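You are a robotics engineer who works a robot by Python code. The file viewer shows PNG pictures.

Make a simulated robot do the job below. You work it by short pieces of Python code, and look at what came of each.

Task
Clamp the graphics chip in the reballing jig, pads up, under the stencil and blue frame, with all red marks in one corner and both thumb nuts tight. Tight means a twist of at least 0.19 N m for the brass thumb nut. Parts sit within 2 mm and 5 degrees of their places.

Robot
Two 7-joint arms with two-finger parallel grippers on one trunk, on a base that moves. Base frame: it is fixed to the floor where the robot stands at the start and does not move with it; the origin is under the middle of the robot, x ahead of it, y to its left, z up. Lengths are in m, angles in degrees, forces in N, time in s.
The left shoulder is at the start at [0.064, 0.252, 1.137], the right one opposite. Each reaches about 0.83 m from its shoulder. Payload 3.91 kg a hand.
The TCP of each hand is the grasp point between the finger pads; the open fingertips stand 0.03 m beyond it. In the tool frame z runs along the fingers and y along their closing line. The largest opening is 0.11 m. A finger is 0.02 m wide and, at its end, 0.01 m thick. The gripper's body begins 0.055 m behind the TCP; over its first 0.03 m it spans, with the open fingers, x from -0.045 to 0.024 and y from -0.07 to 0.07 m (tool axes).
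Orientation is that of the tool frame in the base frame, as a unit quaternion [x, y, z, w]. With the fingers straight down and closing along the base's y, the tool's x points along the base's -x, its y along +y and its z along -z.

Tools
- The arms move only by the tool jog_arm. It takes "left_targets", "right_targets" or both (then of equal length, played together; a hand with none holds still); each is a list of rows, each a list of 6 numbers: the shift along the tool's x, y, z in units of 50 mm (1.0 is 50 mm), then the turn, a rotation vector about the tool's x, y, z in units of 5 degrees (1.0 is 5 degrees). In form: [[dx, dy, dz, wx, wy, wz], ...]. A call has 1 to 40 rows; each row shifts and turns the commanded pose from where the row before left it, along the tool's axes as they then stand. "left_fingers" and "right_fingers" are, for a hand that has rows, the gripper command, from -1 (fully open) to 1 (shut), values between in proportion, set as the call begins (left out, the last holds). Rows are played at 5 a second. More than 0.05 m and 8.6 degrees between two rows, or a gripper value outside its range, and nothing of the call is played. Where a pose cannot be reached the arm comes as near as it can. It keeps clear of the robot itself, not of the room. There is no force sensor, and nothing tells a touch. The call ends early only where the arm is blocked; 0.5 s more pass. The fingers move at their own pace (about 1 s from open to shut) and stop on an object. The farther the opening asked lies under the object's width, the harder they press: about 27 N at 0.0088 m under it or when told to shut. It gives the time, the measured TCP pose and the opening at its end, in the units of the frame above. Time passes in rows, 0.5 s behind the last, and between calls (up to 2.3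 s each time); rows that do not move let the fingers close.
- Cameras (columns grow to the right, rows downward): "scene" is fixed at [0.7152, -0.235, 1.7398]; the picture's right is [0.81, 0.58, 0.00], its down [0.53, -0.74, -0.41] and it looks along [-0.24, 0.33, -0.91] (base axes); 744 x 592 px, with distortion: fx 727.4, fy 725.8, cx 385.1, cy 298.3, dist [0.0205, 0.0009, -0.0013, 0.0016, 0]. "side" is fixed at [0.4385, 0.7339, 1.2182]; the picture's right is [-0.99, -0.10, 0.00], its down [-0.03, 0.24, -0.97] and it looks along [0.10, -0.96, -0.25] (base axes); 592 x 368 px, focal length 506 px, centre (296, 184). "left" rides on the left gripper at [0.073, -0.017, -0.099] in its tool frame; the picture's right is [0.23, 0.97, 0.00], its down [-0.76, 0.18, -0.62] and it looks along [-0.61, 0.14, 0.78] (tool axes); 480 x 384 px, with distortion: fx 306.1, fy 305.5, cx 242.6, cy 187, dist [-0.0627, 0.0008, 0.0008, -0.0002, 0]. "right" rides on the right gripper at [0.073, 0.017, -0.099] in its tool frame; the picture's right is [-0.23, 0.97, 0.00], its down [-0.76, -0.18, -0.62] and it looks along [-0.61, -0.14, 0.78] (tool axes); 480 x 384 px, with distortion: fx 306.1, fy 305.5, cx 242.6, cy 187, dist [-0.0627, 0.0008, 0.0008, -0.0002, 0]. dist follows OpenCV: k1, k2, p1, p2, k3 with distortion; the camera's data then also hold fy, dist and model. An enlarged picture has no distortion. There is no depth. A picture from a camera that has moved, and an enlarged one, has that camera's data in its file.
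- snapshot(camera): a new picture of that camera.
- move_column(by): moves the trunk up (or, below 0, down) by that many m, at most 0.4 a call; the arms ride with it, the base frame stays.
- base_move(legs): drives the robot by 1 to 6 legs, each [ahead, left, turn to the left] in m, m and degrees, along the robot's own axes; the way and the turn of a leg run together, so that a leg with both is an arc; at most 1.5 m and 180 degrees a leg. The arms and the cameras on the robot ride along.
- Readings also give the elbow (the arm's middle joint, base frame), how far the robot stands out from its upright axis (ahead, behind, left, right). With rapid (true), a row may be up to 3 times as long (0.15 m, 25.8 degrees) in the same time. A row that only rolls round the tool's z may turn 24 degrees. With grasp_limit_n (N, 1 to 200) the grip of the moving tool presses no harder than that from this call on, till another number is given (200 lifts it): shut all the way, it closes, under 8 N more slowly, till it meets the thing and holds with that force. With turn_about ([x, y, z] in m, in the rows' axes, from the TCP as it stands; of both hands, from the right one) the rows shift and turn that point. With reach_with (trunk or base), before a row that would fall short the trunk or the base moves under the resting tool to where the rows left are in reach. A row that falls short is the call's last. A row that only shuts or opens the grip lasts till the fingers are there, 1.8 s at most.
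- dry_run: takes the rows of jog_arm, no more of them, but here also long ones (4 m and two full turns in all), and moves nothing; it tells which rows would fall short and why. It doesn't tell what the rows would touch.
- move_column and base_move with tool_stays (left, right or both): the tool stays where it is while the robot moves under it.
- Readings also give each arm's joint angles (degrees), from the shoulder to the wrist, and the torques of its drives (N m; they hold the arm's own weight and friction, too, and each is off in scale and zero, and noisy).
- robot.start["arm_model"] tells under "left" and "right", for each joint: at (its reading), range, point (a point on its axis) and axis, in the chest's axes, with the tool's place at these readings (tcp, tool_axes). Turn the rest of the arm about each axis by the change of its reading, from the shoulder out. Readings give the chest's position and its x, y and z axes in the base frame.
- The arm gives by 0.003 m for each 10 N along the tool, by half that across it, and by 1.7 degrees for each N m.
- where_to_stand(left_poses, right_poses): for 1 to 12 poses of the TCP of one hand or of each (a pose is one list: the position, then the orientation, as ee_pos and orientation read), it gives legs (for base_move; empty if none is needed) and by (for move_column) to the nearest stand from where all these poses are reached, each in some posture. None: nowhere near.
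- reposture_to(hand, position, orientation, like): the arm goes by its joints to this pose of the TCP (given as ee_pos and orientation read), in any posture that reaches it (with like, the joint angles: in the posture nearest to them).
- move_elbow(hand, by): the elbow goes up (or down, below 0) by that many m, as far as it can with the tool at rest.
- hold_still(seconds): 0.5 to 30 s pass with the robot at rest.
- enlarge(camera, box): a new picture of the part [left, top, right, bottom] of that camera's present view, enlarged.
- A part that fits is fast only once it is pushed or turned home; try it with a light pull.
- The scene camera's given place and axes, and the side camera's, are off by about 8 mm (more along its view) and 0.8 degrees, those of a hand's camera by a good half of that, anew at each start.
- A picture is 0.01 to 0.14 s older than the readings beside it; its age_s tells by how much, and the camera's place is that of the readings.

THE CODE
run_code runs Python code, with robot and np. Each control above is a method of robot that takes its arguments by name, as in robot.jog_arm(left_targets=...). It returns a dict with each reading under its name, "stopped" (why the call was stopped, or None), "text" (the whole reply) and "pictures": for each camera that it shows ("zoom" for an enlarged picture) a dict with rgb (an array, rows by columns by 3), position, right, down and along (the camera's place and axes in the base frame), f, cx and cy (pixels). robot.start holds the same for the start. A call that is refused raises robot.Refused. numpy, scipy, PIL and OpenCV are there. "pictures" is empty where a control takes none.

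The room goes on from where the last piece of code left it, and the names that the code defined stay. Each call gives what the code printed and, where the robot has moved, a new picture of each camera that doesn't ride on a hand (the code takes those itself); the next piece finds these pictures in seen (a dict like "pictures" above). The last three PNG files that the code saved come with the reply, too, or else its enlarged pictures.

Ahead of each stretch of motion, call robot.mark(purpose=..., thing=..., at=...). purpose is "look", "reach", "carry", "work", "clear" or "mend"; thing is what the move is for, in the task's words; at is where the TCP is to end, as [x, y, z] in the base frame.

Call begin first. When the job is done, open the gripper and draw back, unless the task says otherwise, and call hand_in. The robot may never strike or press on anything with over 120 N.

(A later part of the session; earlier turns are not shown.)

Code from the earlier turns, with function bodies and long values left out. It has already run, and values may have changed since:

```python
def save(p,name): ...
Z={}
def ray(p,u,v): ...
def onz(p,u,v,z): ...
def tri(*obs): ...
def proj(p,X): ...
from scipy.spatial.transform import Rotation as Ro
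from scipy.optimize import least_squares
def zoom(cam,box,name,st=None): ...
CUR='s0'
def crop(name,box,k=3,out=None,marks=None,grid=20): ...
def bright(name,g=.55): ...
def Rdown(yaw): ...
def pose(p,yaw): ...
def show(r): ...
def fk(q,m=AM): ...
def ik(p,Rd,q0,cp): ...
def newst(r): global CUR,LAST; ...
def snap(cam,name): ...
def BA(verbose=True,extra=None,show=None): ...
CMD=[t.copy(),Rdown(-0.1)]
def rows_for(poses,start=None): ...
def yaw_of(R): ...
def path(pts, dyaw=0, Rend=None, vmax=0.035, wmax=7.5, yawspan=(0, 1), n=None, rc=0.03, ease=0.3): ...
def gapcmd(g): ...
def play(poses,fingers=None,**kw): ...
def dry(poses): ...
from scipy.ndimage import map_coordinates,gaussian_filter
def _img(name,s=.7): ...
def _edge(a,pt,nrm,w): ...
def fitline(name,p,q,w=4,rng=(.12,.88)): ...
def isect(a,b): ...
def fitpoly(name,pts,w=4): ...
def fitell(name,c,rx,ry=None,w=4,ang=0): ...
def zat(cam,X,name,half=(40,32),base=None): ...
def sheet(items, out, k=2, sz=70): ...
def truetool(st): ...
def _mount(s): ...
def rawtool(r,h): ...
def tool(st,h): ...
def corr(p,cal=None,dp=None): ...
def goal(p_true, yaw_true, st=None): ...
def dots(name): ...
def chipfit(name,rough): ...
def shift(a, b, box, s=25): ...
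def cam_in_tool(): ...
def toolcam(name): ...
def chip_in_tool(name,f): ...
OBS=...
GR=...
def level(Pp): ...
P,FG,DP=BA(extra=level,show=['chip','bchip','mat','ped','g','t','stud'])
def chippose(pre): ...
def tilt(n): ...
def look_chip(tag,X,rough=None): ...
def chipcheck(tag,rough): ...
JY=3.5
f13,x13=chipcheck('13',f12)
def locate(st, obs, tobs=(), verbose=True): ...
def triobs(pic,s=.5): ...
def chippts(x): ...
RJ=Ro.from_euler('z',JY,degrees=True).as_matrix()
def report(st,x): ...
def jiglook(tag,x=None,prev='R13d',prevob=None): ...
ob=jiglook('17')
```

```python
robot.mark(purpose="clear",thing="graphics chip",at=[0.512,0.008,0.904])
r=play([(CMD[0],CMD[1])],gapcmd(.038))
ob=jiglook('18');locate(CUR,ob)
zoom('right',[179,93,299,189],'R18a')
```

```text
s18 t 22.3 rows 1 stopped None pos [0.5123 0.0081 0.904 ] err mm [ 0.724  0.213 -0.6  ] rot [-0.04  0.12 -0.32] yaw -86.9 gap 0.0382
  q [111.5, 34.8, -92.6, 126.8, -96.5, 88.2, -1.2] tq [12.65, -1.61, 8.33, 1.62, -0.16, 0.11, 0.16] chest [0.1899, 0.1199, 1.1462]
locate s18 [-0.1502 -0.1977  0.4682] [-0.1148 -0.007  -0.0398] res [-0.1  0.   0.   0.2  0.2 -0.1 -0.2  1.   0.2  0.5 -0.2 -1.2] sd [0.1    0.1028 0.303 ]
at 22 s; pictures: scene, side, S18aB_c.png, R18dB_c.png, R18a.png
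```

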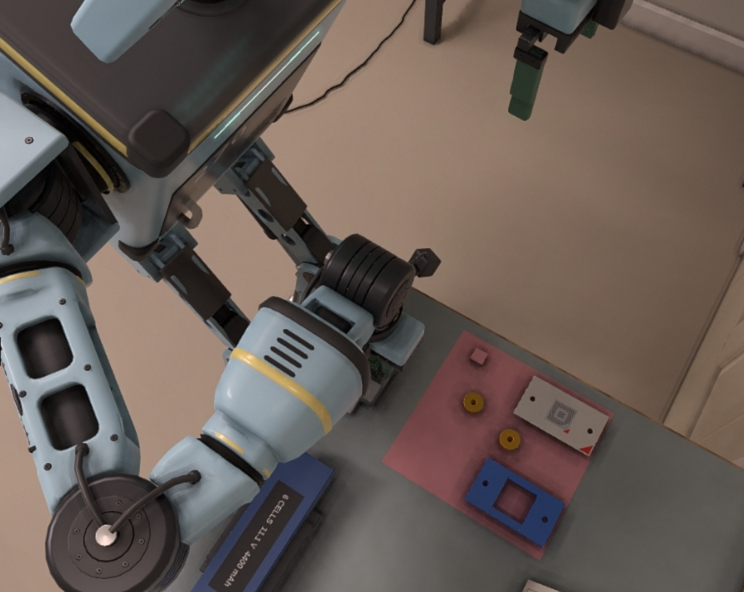

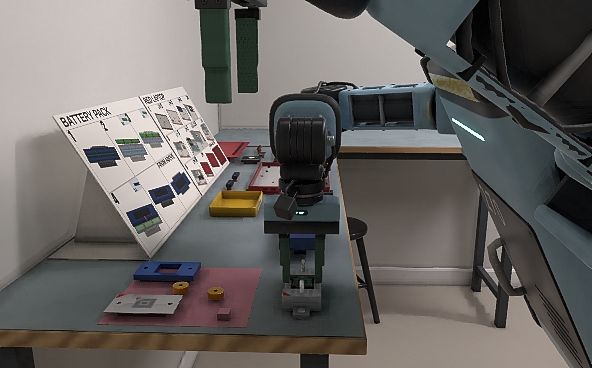

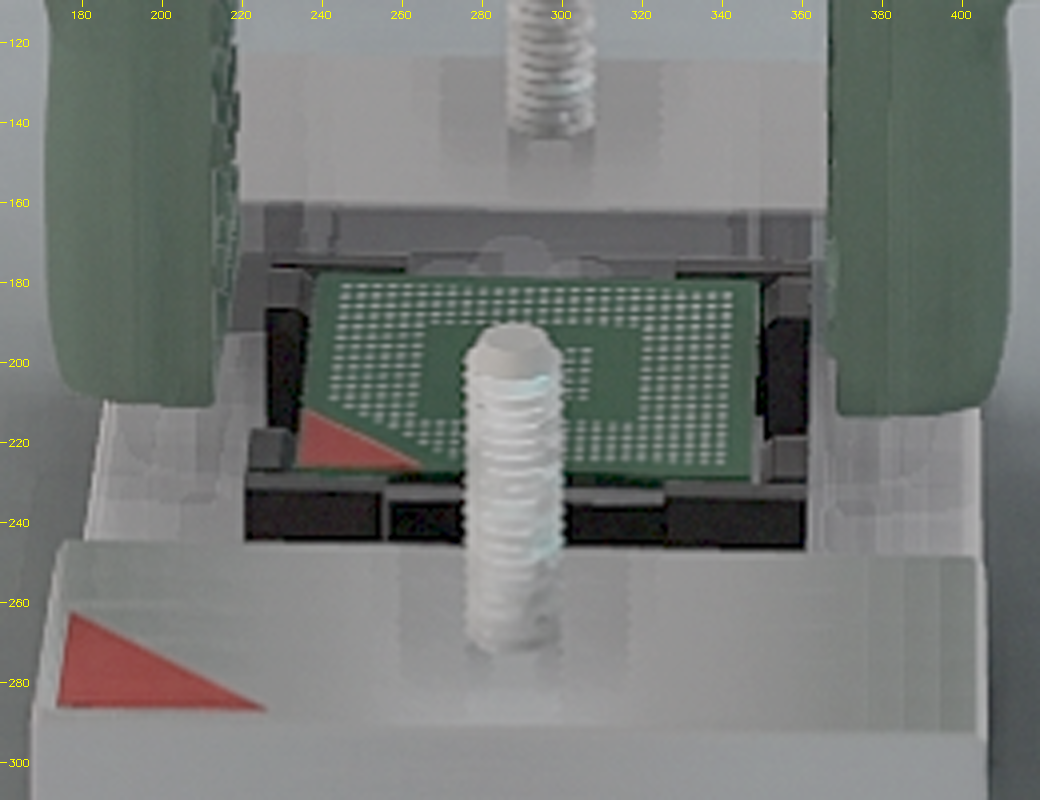

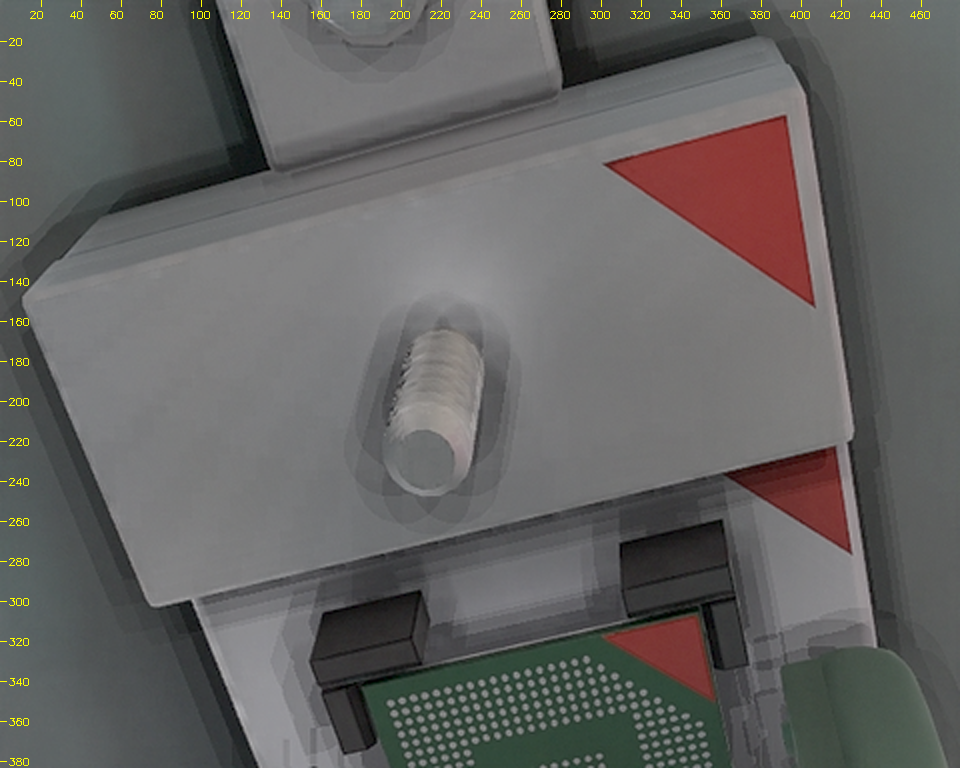

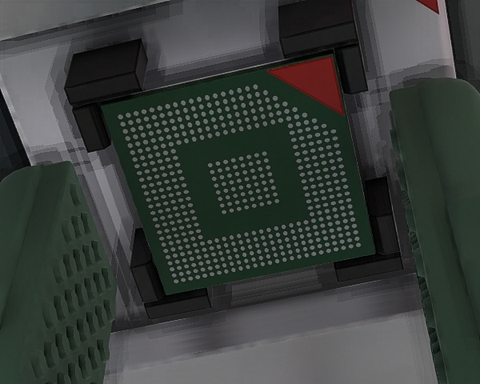

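```python
f18=chipfit('R18a',dict(chipred=(333,54),chip2=(101,104),chip3=(165,295),chip4=(375,254)));x18=chip_in_tool('R18a',f18);report('s18',x18)
zoom('scene',[500,365,624,463],'stC');zoom('scene',[452,455,576,553],'frC');zoom('side',[95,272,193,333],'stS');bright('stS',.5)
crop('stC',[0,0,744,590],1,grid=50)
```

```text
dots 508 rms 0.1684248991469541
R18a chip in tool [ 1.0209  0.0259 31.1937] [-0.3103  0.1477 -0.2995] cost 0.07446495878549136
chip top centre vs seat (jig axes, mm) [0.187  0.1329 2.709 ] yaw -86.60871988213376 zaxis [-0.0015 -0.0016 -1.    ]
at 22 s; pictures: frC.png, stS.png, stC_c.png
```

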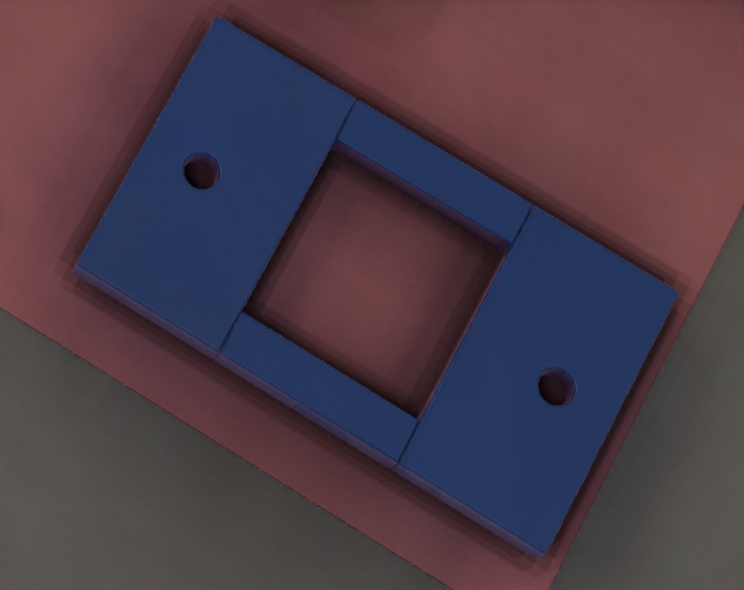

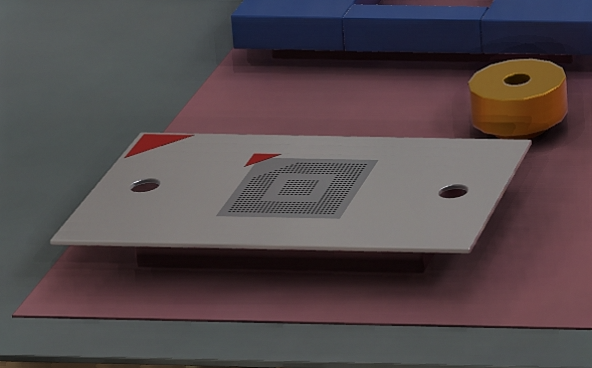

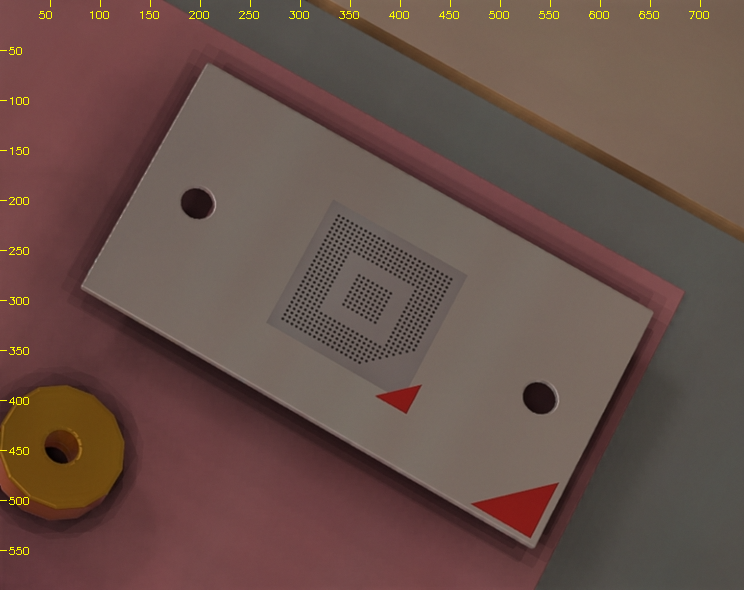

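```python
q=fitpoly('stC',[(530,539),(471,504),(559,482)],3);OBS+=[('stC',n,*u,.6) for n,u in zip(('sA','sB','sC'),q)];print(q)
q=fitpoly('stS',[(142,134.5),(195,135.5),(122,157)],2.5);OBS+=[('stS',n,*u,1) for n,u in zip(('sA','sB','sC'),q)];print(q)
q=fitpoly('R1b',[(363,262),(396,255),(360,238)],2.5);OBS+=[('R1b',n,*u,.7) for n,u in zip(('sA','sB','sC'),q)];print(q)
q=fitpoly('stC',[(206,63),(654,312),(534,546),(80,286)],3);print(q);OBS+=[('stC',n,*u,1) for n,u in zip(('s-+','s++','s+-','s--'),q)]
OBS+=[('stS','s-+',469,249,1),('stS','s++',50,241,1),('stS','s+-',140,132.5,1),('stS','s--',532,141,1),('R1b','s--',330.5,53.5,1),('R1b','s+-',360,265.5,1)]
for pic,n,c,rx,ry in[('stC','sth1',(198,203),17.5,16.5),('stC','sth2',(540,397),17.5,16.5),('frC','frh1',(202,170),18.5,18),('frC','frh2',(557,386),19,19)]:
    e=fitell(pic,c,rx,ry,w=2);OBS.append((pic,n,*e[0],.7));print(n,e,'dia mm',2*max(e[1:3])/Z[pic]['f']*((P[n]-corr(Z[pic])['position'])@Z[pic]['along'])*1e3)
OBS+=[('frC','f-+',217,16,1),('frC','f++',678,292,1),('frC','f--',75,265,1.2),('frC','f+-',544,552,1.2),('sfr','f++',199,111,1),('sfr','f-+',469,117,1),('sfr','f--',502,55,1),('sfr','f+-',247,51,1),('R1b','f--',14,145,1),('R1b','f-+',159,106,1),('R1b','f++',206,306,1),('R1b','f+-',79,336,1)]
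GR[6]+=['f--','f-+','f++','f+-'];GR[7]+=['sA','sB','sC','s--','s-+','s++','s+-']
P,FG,DP2=BA(extra=level,show=['s','f','t','nut','mat','ped']);DP.update(DP2)
def rect(pre):
    Q={k:P[pre+k] for k in('--','-+','++','+-')};d=(Q['++']-Q['-+']+Q['+-']-Q['--'])/2;e=(Q['++']-Q['+-']+Q['-+']-Q['--'])/2
    return np.mean(list(Q.values()),0),np.degrees(np.arctan2(d[1],d[0])),np.linalg.norm(d),np.linalg.norm(e)
print(rect('s'),rect('f'))
for a,b in(('sth1','sth2'),('frh1','frh2'),('studR','studL')):
    d=P[b]-P[a];print((P[a]+P[b])/2,np.linalg.norm(d),np.degrees(np.arctan2(d[1],d[0])))
for u,v in[(137,267),(425,273)]: print('block foot',onz(corr(Z['stS']),u,v,P['mat1'][2]))
for u,v in[(229,143),(452,147)]: print('frame block foot',onz(corr(Z['sfr']),u,v,P['mat1'][2]))
```

```text
[[530.149  537.9859]
 [469.927  503.2263]
 [558.3923 482.0638]]
[[143.3527 133.7961]
 [194.0308 134.9102]
 [123.1663 157.8875]]
[[362.8123 261.3839]
 [399.8335 256.8912]
 [359.5459 237.475 ]]
[[206.7625  61.2489]
 [654.0123 311.5348]
 [533.4772 548.366 ]
 [ 79.0054 287.7451]]
sth1 (array([196.8021, 203.2948]), 14.833088874816895, 17.0019474029541, 115.6124267578125) dia mm 6.891032060943481
sth2 (array([538.7849, 397.815 ]), 15.012226104736328, 17.326868057250977, 128.15899658203125) dia mm 6.892961000867137
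frh1 (array([201.656 , 170.3157]), 17.801252365112305, 18.678199768066406, 151.1697235107422) dia mm 7.197090032464402
frh2 (array([556.5391, 386.2822]), 18.029069900512695, 19.73482322692871, 144.62403869628906) dia mm 7.456349128181255
scene [ 0.9078 -4.5757 22.0463] [ 0.2581 -0.5698  0.3517] sd [1.8712 1.6586 1.3116]
side [-5.5343  3.4889  5.4972] [-0.0538 -0.1373  0.0887] sd [1.5049 1.4176 1.2476]
left [-2.7237 -0.4283 10.19  ] [ 0.3627 -0.2181 -0.0731] sd [1.7705 1.9314 1.3972]
right [ 0.7137  1.0447 -5.3908] [-0.0688  0.0407  0.2054] sd [0.2547 0.4115 0.5089]
finger [0.0097 0.0008 0.03  ]
('s0', 'left') [0.2543 0.5117 0.1385] [-0.0176  0.0185  0.0082]
('s0', 'right') [ 0.1666 -0.4717  0.0742] [-0.0029 -0.0563 -0.0082]
('s1', 'right') [-0.2178 -0.0798 -0.0123] [ 0.0259  0.0102 -0.0339]
('s2', 'right') [-0.1698  0.1021 -0.3926] [ 0.0073 -0.0195 -0.0327]
('s3', 'right') [-0.1298 -0.0539 -0.5951] [-0.0028  0.0045 -0.0036]
('s4', 'right') [0.3579 0.3218 0.6689] [-0.0127 -0.0067  0.0117]
('s7', 'right') [-0.267  -0.3613  0.1561] [0.0259 0.0559 0.0526]
f++ [ 0.7928 -0.0062  0.8651] [0.4423 0.4398 0.649 ]
f+- [ 0.7961 -0.0614  0.8651] [0.4706 0.4584 0.6491]
f-+ [ 0.6936 -0.0121  0.865 ] [0.3633 0.363  0.6486]
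f-- [ 0.6969 -0.0679  0.8651] [0.3826 0.3827 0.6473]
frh1 [ 0.7069 -0.0391  0.8651] [0.3454 0.3295 0.6438]
frh2 [ 0.7828 -0.0344  0.8651] [0.4209 0.4138 0.6495]
mat1 [0.5806 0.1126 0.8497] [0.4444 0.4648 0.678 ]
mat2 [ 0.5929 -0.0862  0.8497] [0.3105 0.3718 0.6779]
nut1 [0.6437 0.0351 0.8638] [0.3257 0.3063 0.6675]
nut2 [0.7033 0.0216 0.8638] [0.3929 0.3343 0.6667]
ped++ [0.522  0.0205 0.8708] [0.29   0.3228 0.6208]
ped+- [ 0.5233 -0.0011  0.8708] [0.2972 0.3278 0.6194]
ped-+ [0.5005 0.0189 0.8709] [0.3015 0.336  0.6199]
ped-- [ 0.5018 -0.0024  0.8709] [0.2991 0.3374 0.62  ]
s++ [0.7855 0.1136 0.8624] [0.4826 0.4755 0.6661]
s+- [0.789  0.0581 0.8625] [0.4505 0.4424 0.6634]
s-+ [0.686  0.1075 0.8625] [0.4031 0.4062 0.6598]
s-- [0.6894 0.0518 0.8624] [0.3658 0.373  0.6606]
sA [0.7875 0.0594 0.8625] [0.4369 0.4243 0.6635]
sB [0.7746 0.0587 0.8625] [0.426  0.4163 0.6641]
sC [0.7866 0.0723 0.8625] [0.4442 0.4336 0.6642]
sth1 [0.6997 0.0803 0.8625] [0.3774 0.3679 0.6622]
sth2 [0.7754 0.085  0.8625] [0.4439 0.4282 0.6643]
studL [0.5095 0.0467 0.8933] [0.2917 0.3185 0.6295]
studR [ 0.5141 -0.029   0.8933] [0.2813 0.3114 0.6422]
tA [0.5362 0.0589 0.8732] [0.2878 0.3069 0.6193]
tB [0.5233 0.0581 0.8733] [0.2908 0.3127 0.6206]
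tC [0.537  0.046  0.8733] [0.2801 0.3017 0.618 ]
big ('R1b', 'sB', np.float64(399.83345208980734), np.float64(256.8911881014391), 0.7) [-39.7038 -19.2328]
big ('R1b', 'sC', np.float64(359.5459267507513), np.float64(237.47504744129958), 0.7) [35.5683 17.1061]
big ('sfr', 'f-+', 469, 117, 1) [-2.1169 -1.7106]
big ('sfr', 'f+-', 247, 51, 1) [ 2.1162 -0.102 ]
big ('R1b', 'f--', 14, 145, 1) [-1.2104 -2.4803]
big ('R1b', 'f-+', 159, 106, 1) [-1.584  -2.2798]
cost 368.24748558011294 204
(array([0.7375, 0.0827, 0.8624]), np.float64(3.563233324931724), np.float64(0.09979455837983095), np.float64(0.05570157861232863)) (array([ 0.7449, -0.0369,  0.8651]), np.float64(3.5764875738663995), np.float64(0.09940475010026271), np.float64(0.055642211707258346))
[0.7375 0.0827 0.8625] 0.07585856467907764 3.5164700529543658
[ 0.7449 -0.0368  0.8651] 0.07598501546480416 3.5199468173088992
[0.5118 0.0089 0.8933] 0.07588756073949118 93.51656166235074
block foot [0.7709 0.1014 0.8497]
block foot [0.7013 0.0971 0.8497]
frame block foot [ 0.7849 -0.0121  0.8497]
frame block foot [ 0.7016 -0.0172  0.8497]
at 22 s; pictures: none, as the robot has not moved
```

```python
OBS=[(o[0],{'sB':'sC','sC':'sB'}[o[1]],*o[2:]) if (o[0]=='R1b' and o[1] in('sB','sC')) else o for o in OBS]
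OBS=[o for o in OBS if not(o[0]=='R1b' and o[1]=='sC')]
P,FG,DP2=BA(extra=level,verbose=False);DP.update(DP2)
SC=(P['sth1']+P['sth2'])/2;print(SC)
pg=np.array([SC[0],SC[1],SC[2]-.007+.03])
robot.mark(purpose="reach",thing="stencil",at=[float(a) for a in pg])
pp=path([[CMD[0][0],CMD[0][1],.96],[pg[0],pg[1],.95],pg],Rend=Rdown(-176.5),yawspan=(.1,.88),vmax=.035,wmax=8.3,rc=.035)
print(len(pp));d=robot.dry_run(right_targets=rows_for(pp));print(d['text'])
if 'every row is in reach' in d['text']:
    r=play(pp,gapcmd(.072))
    snap('right','R19');zat('side',SC+[0,0,.005],'S19a',half=(49,30.5),base='sd0')
```

```text
[0.7375 0.0826 0.8624]
18
every row is in reach
s19 t 26.3 rows 18 stopped None pos [0.7387 0.0805 0.8845] err mm [ 1.1782 -2.1465 -0.9488] rot [-0.   -0.    0.05] yaw -176.4 gap 0.0724
  q [110.6, 8.1, -90.9, 62.9, -94.6, 85.6, 51.2] tq [18.43, -2.27, 8.05, 1.53, -0.23, 0.09, 0.23] chest [0.1899, 0.1199, 1.1462]
at 26 s; pictures: scene, side, R19.png, S19a.png
```

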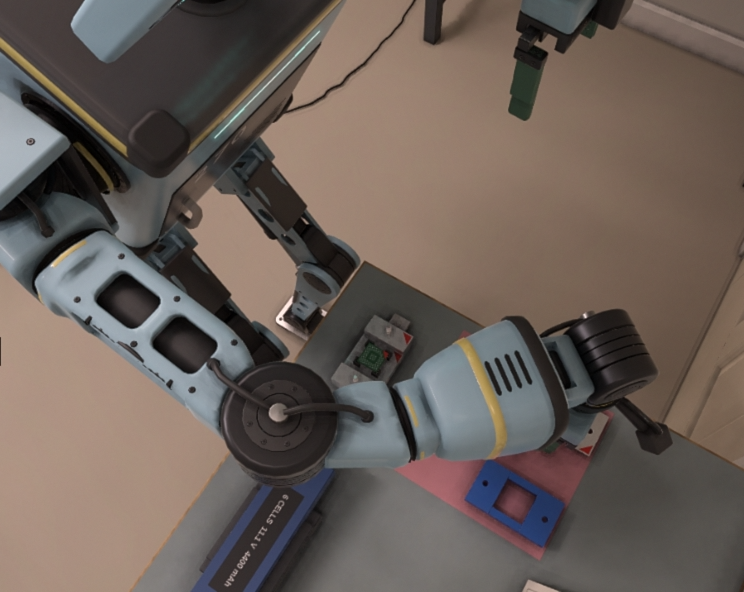

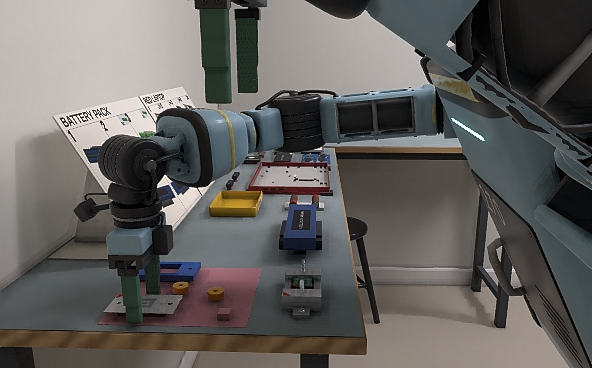

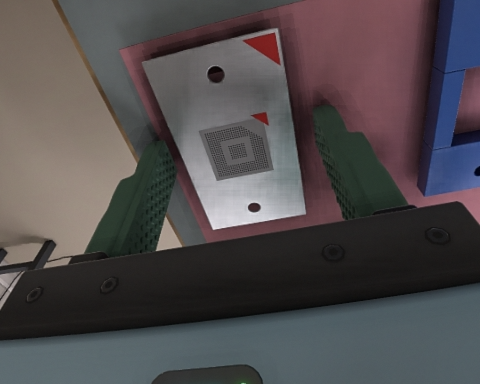

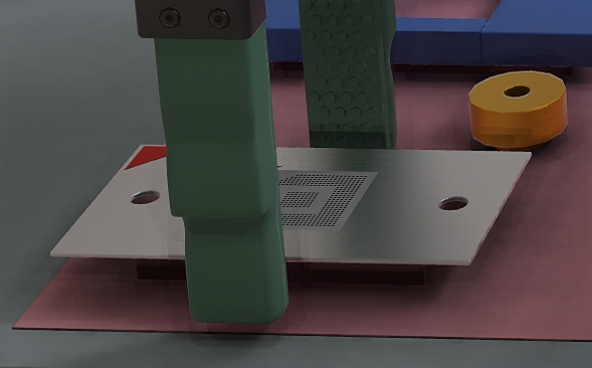

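```python
RS=Ro.from_euler('z',3.52-180,degrees=True).as_matrix()
STM={n:RS.T@(P[n]-SC) for n in('sth1','sth2','sA','sB','sC','s--','s-+','s++','s+-')}
def darkhole(pic,u,rad):
    a=np.asarray(Z[pic]['rgb']).astype(float).mean(2);a=gaussian_filter(a,1)
    yy,xx=np.mgrid[:a.shape[0],:a.shape[1]];d=np.hypot(xx-u[0],yy-u[1]);return d
zoom('right',[176,42,256,106],'R19h2');zoom('right',[214,176,294,240],'R19h1');zoom('right',[225,16,305,80],'R19t')
```

```text
at 26 s; pictures: R19h2.png, R19h1.png, R19t.png
```

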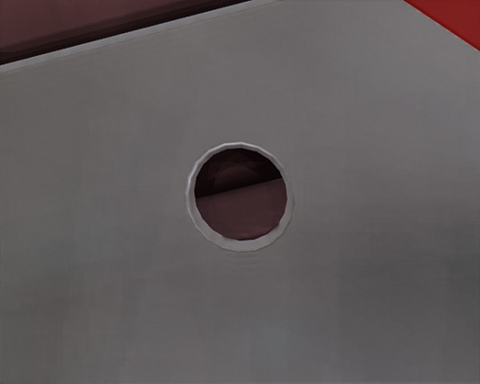

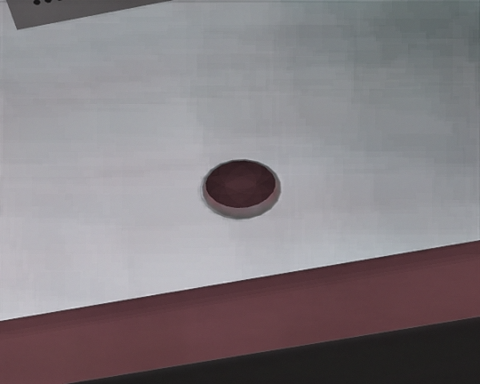

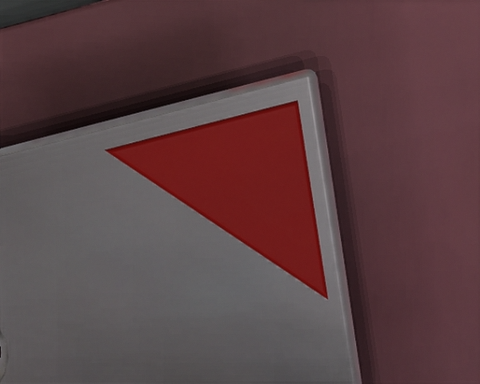

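```python
e2=fitell('R19h2',(240.5,196.5),54.5,54.5,w=2);e1=fitell('R19h1',(241,188.5),41,30.5,w=2);q=fitpoly('R19t',[(298,100),(328,299),(104,150)],3);print(e2,e1,q)
OBS+=[('R19h2','sth2',*e2[0],1),('R19h1','sth1',*e1[0],1)]+[('R19t',n,*u,1) for n,u in zip(('sA','sB','sC'),q)]
P,FG,DP2=BA(extra=level,show=['s','t']);DP.update(DP2)
SC=(P['sth1']+P['sth2'])/2;t,R,g=truetool('s19');print('stencil in tool',R.T@(SC-t)*1e3,yaw_of(R),R[:,2])
STM={n:RS.T@(P[n]-SC) for n in('sth1','sth2','sA','sB','sC','s--','s-+','s++','s+-')}
d=SC-t;d[2]=0
robot.mark(purpose="reach",thing="stencil",at=[float(a) for a in t+d])
r=play([(CMD[0]+d,CMD[1])],1.0,grasp_limit_n=16)
r['text']
zoom('right',[176,42,256,106],'R20h2');zoom('right',[214,176,294,240],'R20h1');zoom('right',[225,16,305,80],'R20t')
```

```text
(array([240.5467, 197.28  ]), 53.09495544433594, 53.774261474609375, 134.28627014160156) (array([240.772, 188.93 ]), 29.857938766479492, 39.50124740600586, 87.2852554321289) [[297.2225  99.8117]
 [327.5864 298.9799]
 [103.8962 149.4377]]
scene [ 0.372  -4.5146 21.8665] [ 0.2557 -0.5271  0.3863] sd [1.8369 1.6296 1.2309]
side [-6.184   3.4366  5.4087] [-0.0555 -0.0966  0.1023] sd [1.4132 1.3775 1.0984]
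left [-2.7212 -0.322  10.1965] [ 0.3553 -0.2341 -0.0444] sd [1.7715 1.9258 1.3924]
right [ 0.723   1.0224 -5.3055] [-0.0802  0.0317  0.2262] sd [0.2503 0.4077 0.4993]
finger [0.0097 0.0007 0.03  ]
('s0', 'left') [0.2875 0.5108 0.1241] [-0.0163  0.0179  0.0064]
('s0', 'right') [ 0.1135 -0.4905  0.1043] [ 0.0035 -0.0527 -0.0127]
('s1', 'right') [-0.2303 -0.089   0.0416] [ 0.0195  0.0095 -0.0515]
('s19', 'right') [-0.3504  0.2479 -0.1708] [0.0066 0.0092 0.0291]
('s2', 'right') [-0.0945  0.0201 -0.3597] [ 0.0076 -0.0225 -0.0441]
('s3', 'right') [-0.0453 -0.1382 -0.5733] [-0.0044  0.0014 -0.0076]
('s4', 'right') [0.4432 0.2366 0.6906] [-0.0141 -0.0095  0.0078]
('s7', 'right') [-0.1201 -0.3301  0.2035] [0.0276 0.0512 0.0376]
s++ [0.7858 0.1134 0.8625] [0.3989 0.4034 0.63  ]
s+- [0.7893 0.0578 0.8625] [0.3713 0.3727 0.6281]
s-+ [0.6862 0.1073 0.8625] [0.3395 0.3527 0.6248]
s-- [0.6896 0.0516 0.8624] [0.3089 0.3247 0.6259]
sA [0.7877 0.0591 0.8625] [0.344  0.3372 0.6277]
sB [0.7748 0.0583 0.8625] [0.3353 0.326  0.626 ]
sC [0.7869 0.0721 0.8625] [0.3473 0.341  0.629 ]
sth1 [0.6999 0.0802 0.8625] [0.3102 0.2956 0.6231]
sth2 [0.7757 0.0848 0.8625] [0.3464 0.3387 0.6284]
studL [0.5096 0.0467 0.8933] [0.2661 0.3008 0.6181]
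studR [ 0.5142 -0.029   0.8933] [0.2678 0.3002 0.631 ]
tA [0.5364 0.0589 0.8732] [0.2558 0.2838 0.6039]
tB [0.5235 0.0581 0.8733] [0.2604 0.2917 0.6054]
tC [0.5372 0.0459 0.8733] [0.2498 0.2798 0.6029]
big ('sfr', 'f-+', 469, 117, 1) [-2.1051 -1.6853]
big ('sfr', 'f+-', 247, 51, 1) [ 2.1158 -0.0736]
big ('R1b', 'f--', 14, 145, 1) [-1.2802 -2.4937]
big ('R1b', 'f-+', 159, 106, 1) [-1.6388 -2.2829]
cost 65.20938427275867 208
stencil in tool [-0.6018 -1.3316 22.1583] -176.42959711527627 [ 0.0002  0.0001 -1.    ]
s20 t 27.2 rows 1 stopped None pos [0.7378 0.0817 0.8863] err mm [ 0.9575 -2.2404  0.8512] rot [-0.   -0.    0.05] yaw -176.4 gap 0.0554
  q [110.7, 8.1, -90.9, 63.1, -94.5, 85.7, 51.4] tq [18.36, -2.37, 8.05, 1.26, -0.16, 0.15, 0.18] chest [0.1899, 0.1199, 1.1462]
at 27 s; pictures: scene, side, R20h2.png, R20h1.png, R20t.png
```

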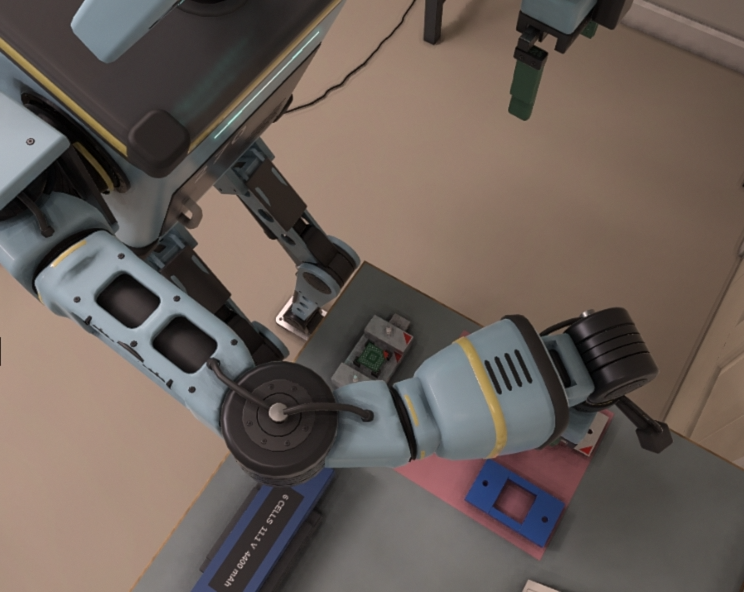

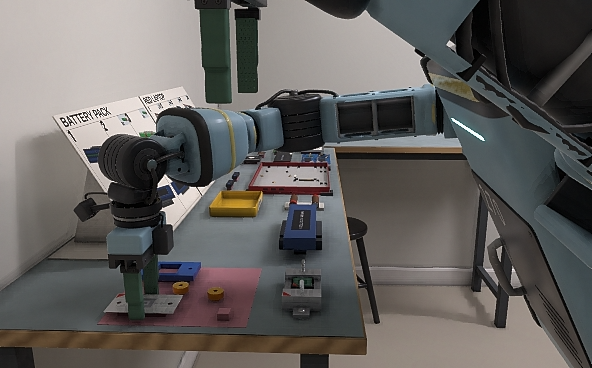

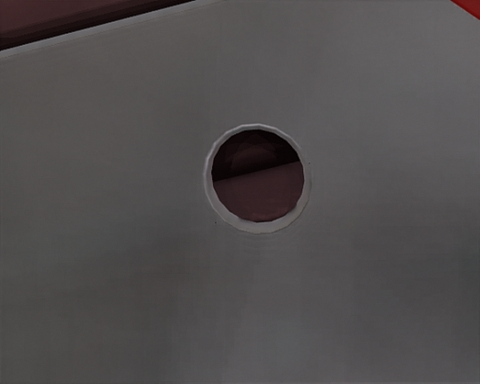

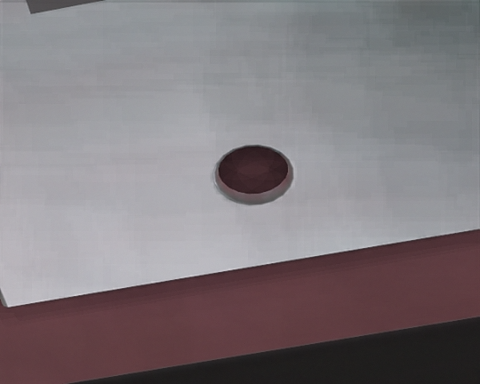

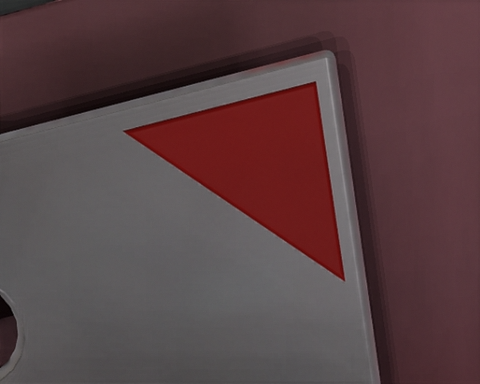

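```python
def part_in_tool(model,obs,x0):
    Q={p:toolcam(p) for p in {o[0] for o in obs}}
    def res(x): 
        Rx=Ro.from_rotvec(x[3:]).as_matrix()@np.diag([-1.,1,-1])
        return np.r_[np.concatenate([(proj(Q[p],x[:3]+Rx@model[n])-[u,v])/s for p,n,u,v,s in obs]),x[3:5]/np.radians(1)]
    s=least_squares(res,x0,x_scale=.001);print('part in tool',s.x[:3]*1e3,np.degrees(s.x[3:]),'res',s.fun.round(1));return s.x
def stencil_obs(tag,g):
    e2=fitell('R%sh2'%tag,g[0],53.5,53.5,w=2.5);e1=fitell('R%sh1'%tag,g[1],40,30,w=2.5);q=fitpoly('R%st'%tag,g[2],4)
    return [('R%sh2'%tag,'sth2',*e2[0],1),('R%sh1'%tag,'sth1',*e1[0],1)]+[('R%st'%tag,n,*u,1) for n,u in zip(('sA','sB','sC'),q)]
G20=[(257.5,178.5),(253.5,175),[(316,82),(345,281),(122,131)]]
xs=part_in_tool(STM,stencil_obs('20',G20),[0,0,.022,0,0,0])
JC=np.r_[(P['studL'][:2]+P['studR'][:2])/2,P['ped++'][2]];ZT=P['studL'][2];ZB=P['tA'][2]
Rg=Rdown(JY-90+np.degrees(xs[5]));pg=np.array([JC[0],JC[1],ZT+.005])-Rg@xs[:3];print(pg)
robot.mark(purpose="carry",thing="stencil",at=[float(pg[0]),float(pg[1]),float(ZB+.001+xs[2])])
pp=path([[CMD[0][0],CMD[0][1],.945],[pg[0],pg[1],.945],pg+[0,0,0]],Rend=Rg,yawspan=(.1,.85),vmax=.028,wmax=7.5,rc=.03)
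print(len(pp))
r=play(pp)
snap('right','R21');zoom('side',[253,238,351,322],'S21a');zoom('right',[135,0,315,144],'R21d')
```

```text
part in tool [ 0.119   0.0575 22.8979] [-0.1108  0.1307  0.0547] res [ 0.1  0.  -0.   0.   0.1 -0.1 -0.1 -0.  -0.1  0.1 -0.1  0.1]
[0.5119 0.0087 0.9212]
21
s21 t 31.8 rows 21 stopped None pos [0.5129 0.0094 0.9197] err mm [ 1.0314  0.6869 -1.4578] rot [-0.25  0.07 -0.15] yaw -86.6 gap 0.0551
  q [113.5, 34.7, -92.0, 127.0, -94.3, 88.7, -1.2] tq [12.65, -1.24, 8.35, 1.3, -0.22, 0.07, 0.17] chest [0.1902, 0.12, 1.1465]
at 32 s; pictures: scene, side, R21.png, S21a.png, R21d.png
```

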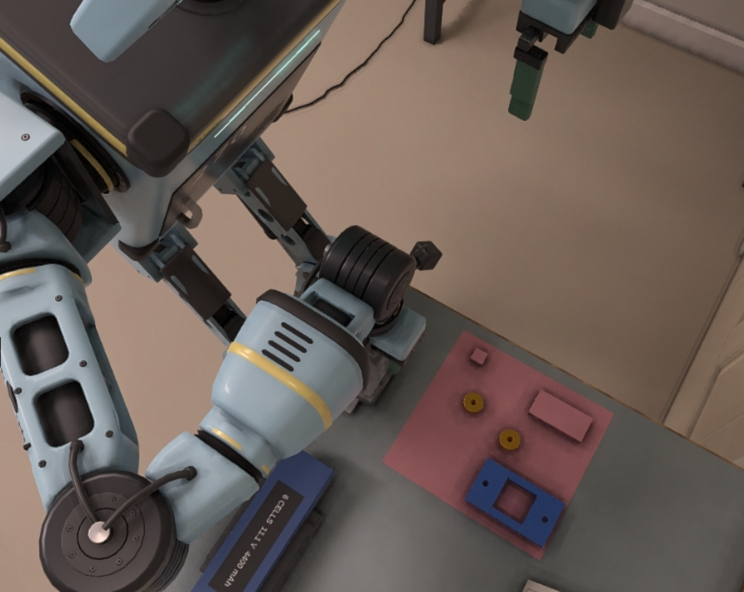

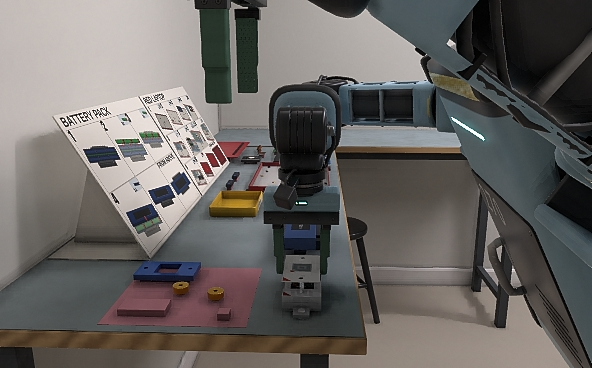

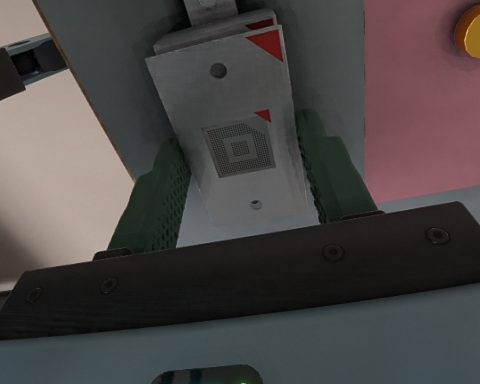

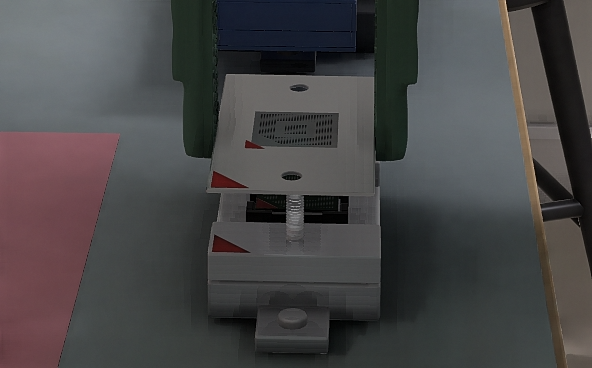

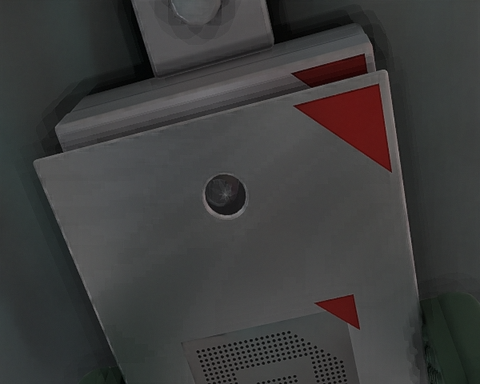

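```python
zoom('right',[176,42,256,106],'R21h2');zoom('right',[214,176,294,240],'R21h1');zoom('right',[225,16,305,80],'R21t');zoom('right',[140,10,220,74],'R21l')
xs=part_in_tool(STM,stencil_obs('21',G20),xs)
zoom('side',[253,246,351,307],'S21b');bright('S21b',.6);crop('S21bB',[160,40,420,320],3)
bright('R21h2',.5);crop('R21h2B',[160,80,360,280],4)
bright('R21t',.6);crop('R21tB',[0,0,480,200],2)
```

```text
part in tool [ 0.1318  0.0224 22.9456] [-0.3625  0.0926  0.0855] res [ 0.4  0.4 -0.1 -0.   0.2  0.  -0.2 -0.  -0.3 -0.4 -0.4  0.1]
at 32 s; pictures: S21bB_c.png, R21h2B_c.png, R21tB_c.png
```

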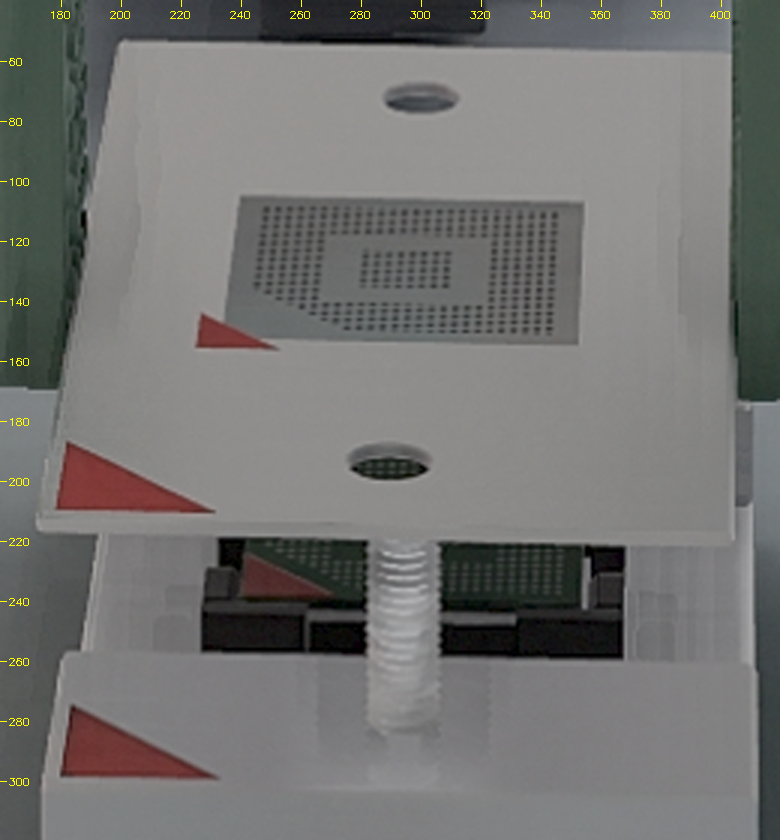

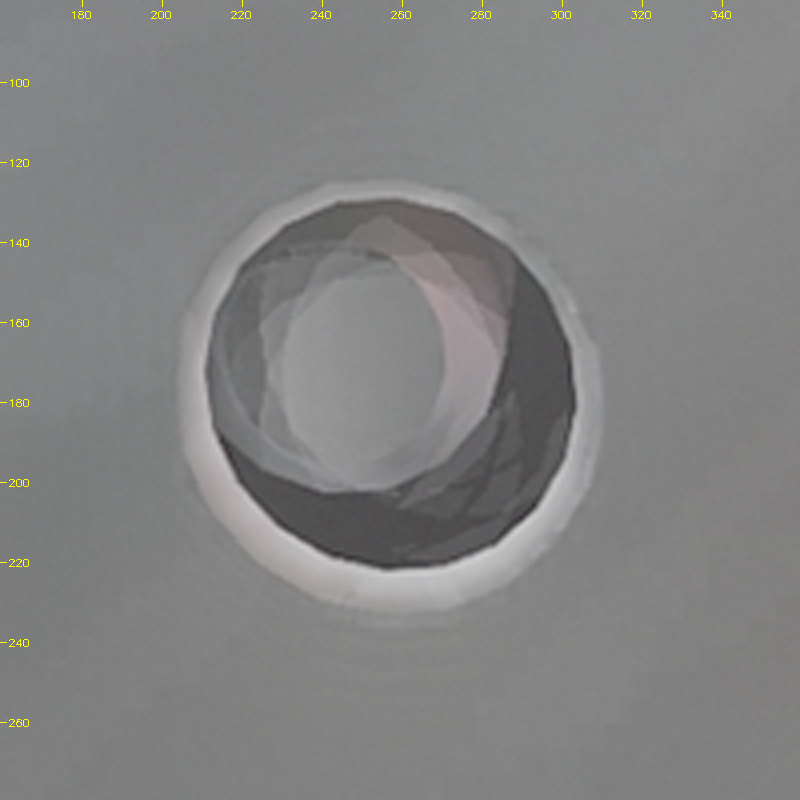

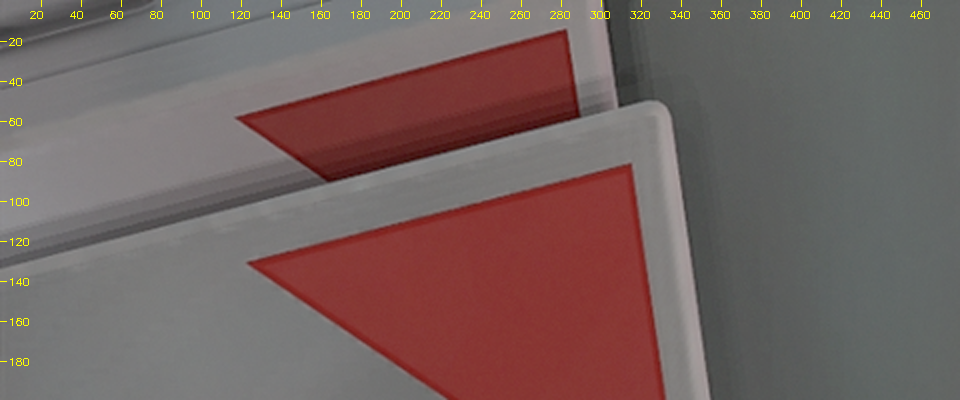

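```python
def partpts(model,x): 
    Rx=Ro.from_rotvec(x[3:]).as_matrix()@np.diag([-1.,1,-1]);return {n:x[:3]+Rx@m for n,m in model.items()}
def holes_report(st,model,x,hs):
    t,R,g=truetool(st);pp_=partpts(model,x);o=[]
    for h,s in hs:
        d=RJ.T@(t+R@pp_[h]-P[s]);o.append(d);print(h,'vs',s,d*1e3)
    print('tool z',R[:,2],'yaw',yaw_of(R));return np.array(o)
pp_=partpts(STM,xs)
q=fitpoly('S21b',[(178,210),(232,210.5),(182,186)],2.5);ea=fitell('S21b',(300,72),13,5.5,w=1.8);eb=fitell('S21b',(289.5,193.5),14,6.5,w=1.8);print(q,ea,eb)
tob=[('S21b',pp_[n],*u,.8) for n,u in zip(('sA','sC','sB'),q)]+[('S21b',pp_['sth1'],*ea[0],.7),('S21b',pp_['sth2'],*eb[0],.7)]
ob=[('R21t','tA',283,13.5,1.2),('R21t','tB',116,58,1.5),('R21h2','studL',242.5,171,1.5)]
locate('s21',ob,tob);o=holes_report('s21',STM,xs,[('sth2','studL'),('sth1','studR')])
```

```text
[[177.8626 209.2563]
 [232.2732 210.7518]
 [181.882  186.2939]] (array([299.8552,  72.3129]), 5.09325647354126, 12.706274032592773, 89.97586059570312) (array([289.2525, 193.4836]), 6.210581302642822, 14.067726135253906, 91.033447265625)
locate s21 [ 0.7143 -0.4793 -0.8156] [-0.0447 -0.034  -0.0398] res [-0.2  0.5  0.3  0.4  0.2 -1.1  0.1  0.3 -0.5 -0.  -0.   0.2  0.3 -0.2 -0.2  0.1] sd [0.1017 0.0955 0.1206]
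sth2 vs studL [1.2938 0.0572 3.2133]
sth1 vs studR [1.066  0.0528 3.3951]
tool z [-0.0008 -0.0038 -1.    ] yaw -86.60513307564827
at 32 s; pictures: none, as the robot has not moved
```

```python
Rg=Ro.from_rotvec([.002,0,.0015]).as_matrix()@CMD[1]
r=play(path([CMD[0]+RJ@np.array([-.0012,0,-.0016])],Rend=Rg,n=2))
def stlook(tag):
    zoom('right',[176,42,256,106],'R%sh2'%tag);zoom('right',[214,176,294,240],'R%sh1'%tag);zoom('right',[225,16,305,80],'R%st'%tag)
    zoom('side',[253,246,351,307],'S%sb'%tag);bright('S%sb'%tag,.6);crop('S%sbB'%tag,[160,40,420,320],3)
    bright('R%sh2'%tag,.5);crop('R%sh2B'%tag,[160,80,360,280],3)
    bright('R%st'%tag,.6);crop('R%stB'%tag,[0,0,480,200],2)
stlook('22')
xs=part_in_tool(STM,stencil_obs('22',G20),xs)
def side_st(tag,prev,x,q0,ea0,eb0):
    pic='S%sb'%tag;sh,qq=shift('S21b',pic,[170,140,240,215],s=100);print('side shift',sh,qq)
    q=fitpoly(pic,np.array(q0)+sh,2.5);ea=fitell(pic,ea0[0]+sh*.93,13,5.5,w=1.8);eb=fitell(pic,eb0[0]+sh,14,6.5,w=1.8);pp_=partpts(STM,x)
    return [(pic,pp_[n],*u,.8) for n,u in zip(('sA','sC','sB'),q)],[(pic,pp_['sth1'],*ea[0],.7),(pic,pp_['sth2'],*eb[0],.7)]
q21,ea21,eb21=q,ea,eb
t1,t2=side_st('22','21',xs,q21,ea21,eb21)
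sh,qq=shift('R21t','R22t',[105,5,300,62],s=40);print(sh,qq)
```

```text
s22 t 32.3 rows 2 stopped None pos [0.5121 0.0093 0.9204] err mm [1.4292 0.6601 0.8422] rot [-0.28 -0.   -0.32] yaw -86.7 gap 0.0551
  q [113.4, 34.7, -92.0, 127.3, -94.4, 88.7, -0.9] tq [12.49, -2.19, 8.39, 1.41, -0.21, 0.17, 0.2] chest [0.1901, 0.12, 1.1465]
part in tool [ 0.1276  0.0224 22.9553] [-0.3226  0.0952  0.0908] res [ 0.4  0.3 -0.1  0.   0.1 -0.  -0.1 -0.  -0.3 -0.3 -0.3  0.1]
side shift [5.4085 0.8286] 0.97932404
[18.169  -1.6779] 0.9695926
at 32 s; pictures: scene, side, S22bB_c.png, R22h2B_c.png, R22tB_c.png
```

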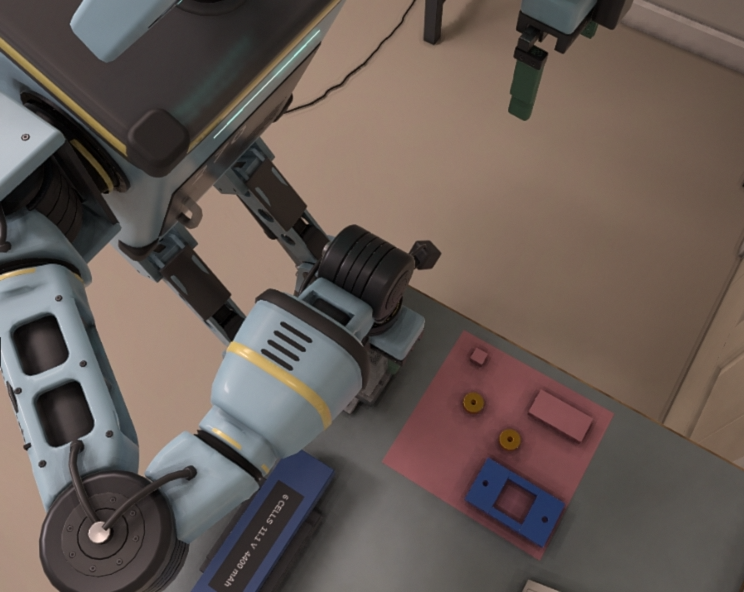

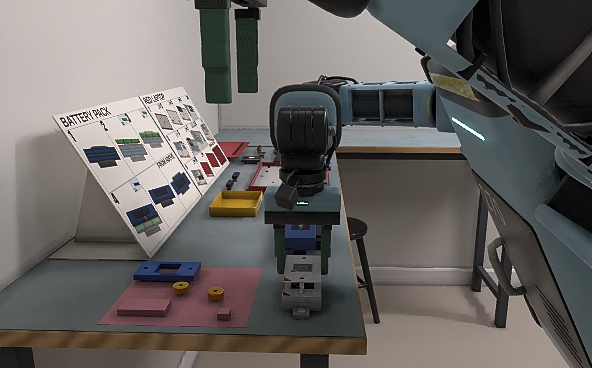

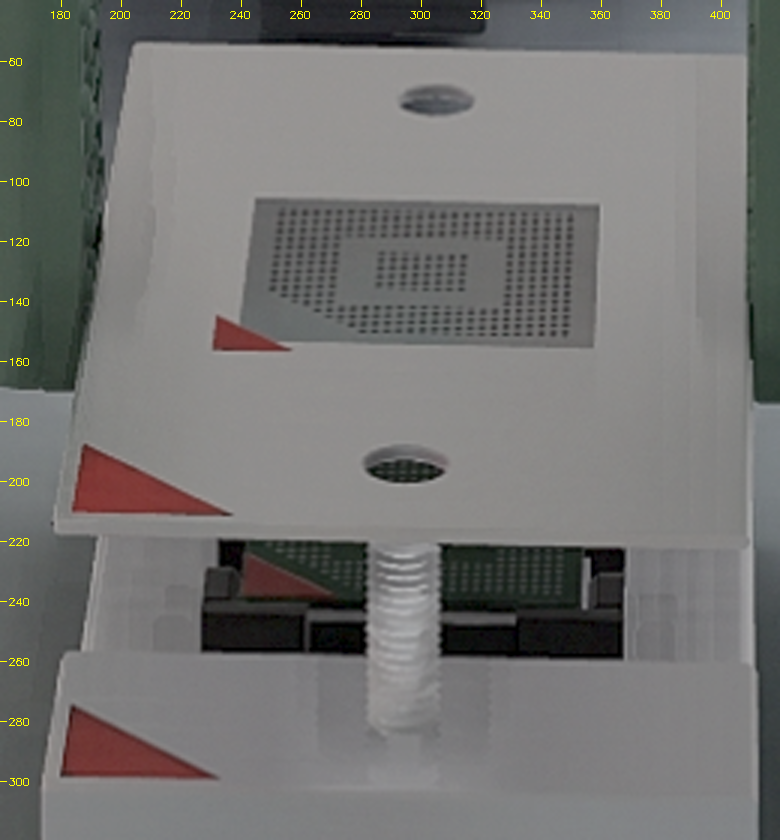

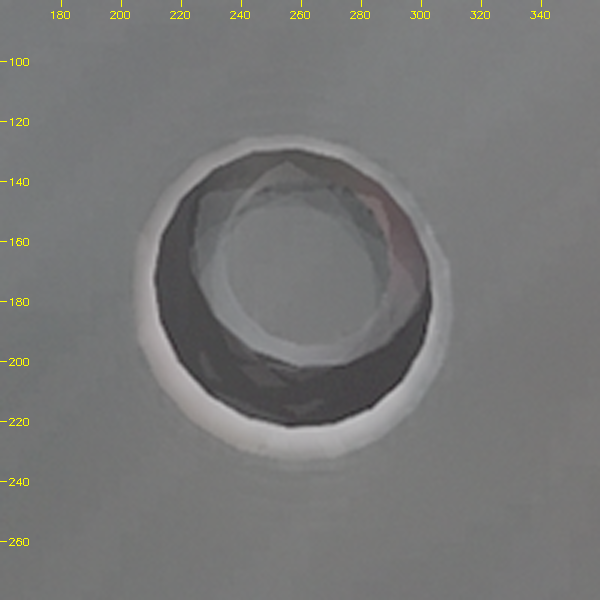

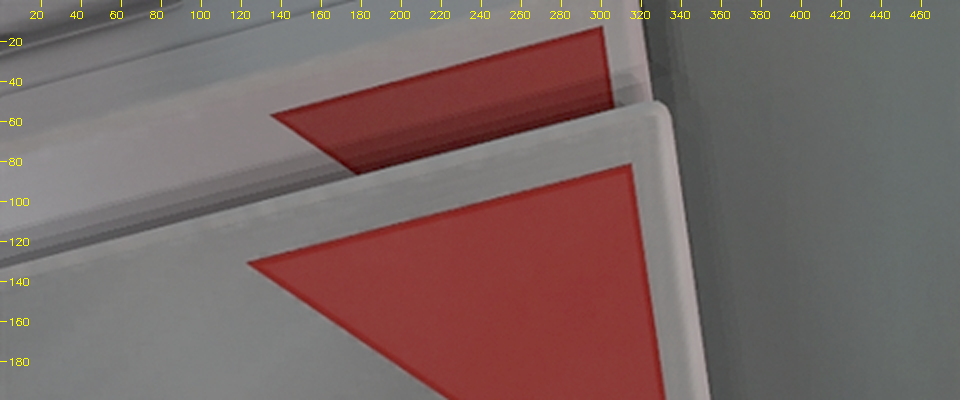

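```python
ob=[('R22t','tA',283+sh[0],13.5+sh[1],1.2),('R22t','tB',116+sh[0],58+sh[1],1.5),('R22h2','studL',260.5,169,2)]
locate('s22',ob,t1+t2);o=holes_report('s22',STM,xs,[('sth2','studL'),('sth1','studR')])
m=o.mean(0)
if np.abs(m[:2]).max()<.0006:
    r=play(path([CMD[0]+RJ@np.array([-m[0]*.7,-m[1]*.7,-.007])],n=4))
    stlook('23')
    xs=part_in_tool(STM,stencil_obs('23',G20),xs)
```

```text
locate s22 [ 0.0371 -0.5312 -0.5212] [-0.0267  0.002   0.0465] res [-0.2  0.2 -0.1  0.3  0.6 -0.7  0.   0.2 -0.8 -0.2  0.2  0.3  0.3 -0.1 -0.  -0. ] sd [0.1053 0.1023 0.1217]
sth2 vs studL [-0.0594  0.2206  3.1093]
sth1 vs studR [-0.3277  0.2163  3.2468]
tool z [-0.001  -0.0033 -1.    ] yaw -86.63037238544486
s23 t 33.3 rows 4 stopped None pos [0.5129 0.0076 0.9129] err mm [ 2.0846 -0.8955  0.3422] rot [-0.28 -0.   -0.32] yaw -86.7 gap 0.0551
  q [112.7, 34.8, -92.6, 127.1, -95.4, 88.3, -1.1] tq [12.38, -1.96, 8.22, 1.09, -0.27, 0.13, 0.13] chest [0.1901, 0.1201, 1.1465]
part in tool [ 0.0834  0.0379 22.9817] [-0.2649 -0.0371  0.0762] res [ 0.1  0.2 -0.  -0.   0.1  0.1 -0.2 -0.1 -0.  -0.2 -0.3 -0. ]
at 33 s; pictures: scene, side, S23bB_c.png, R23h2B_c.png, R23tB_c.png
```

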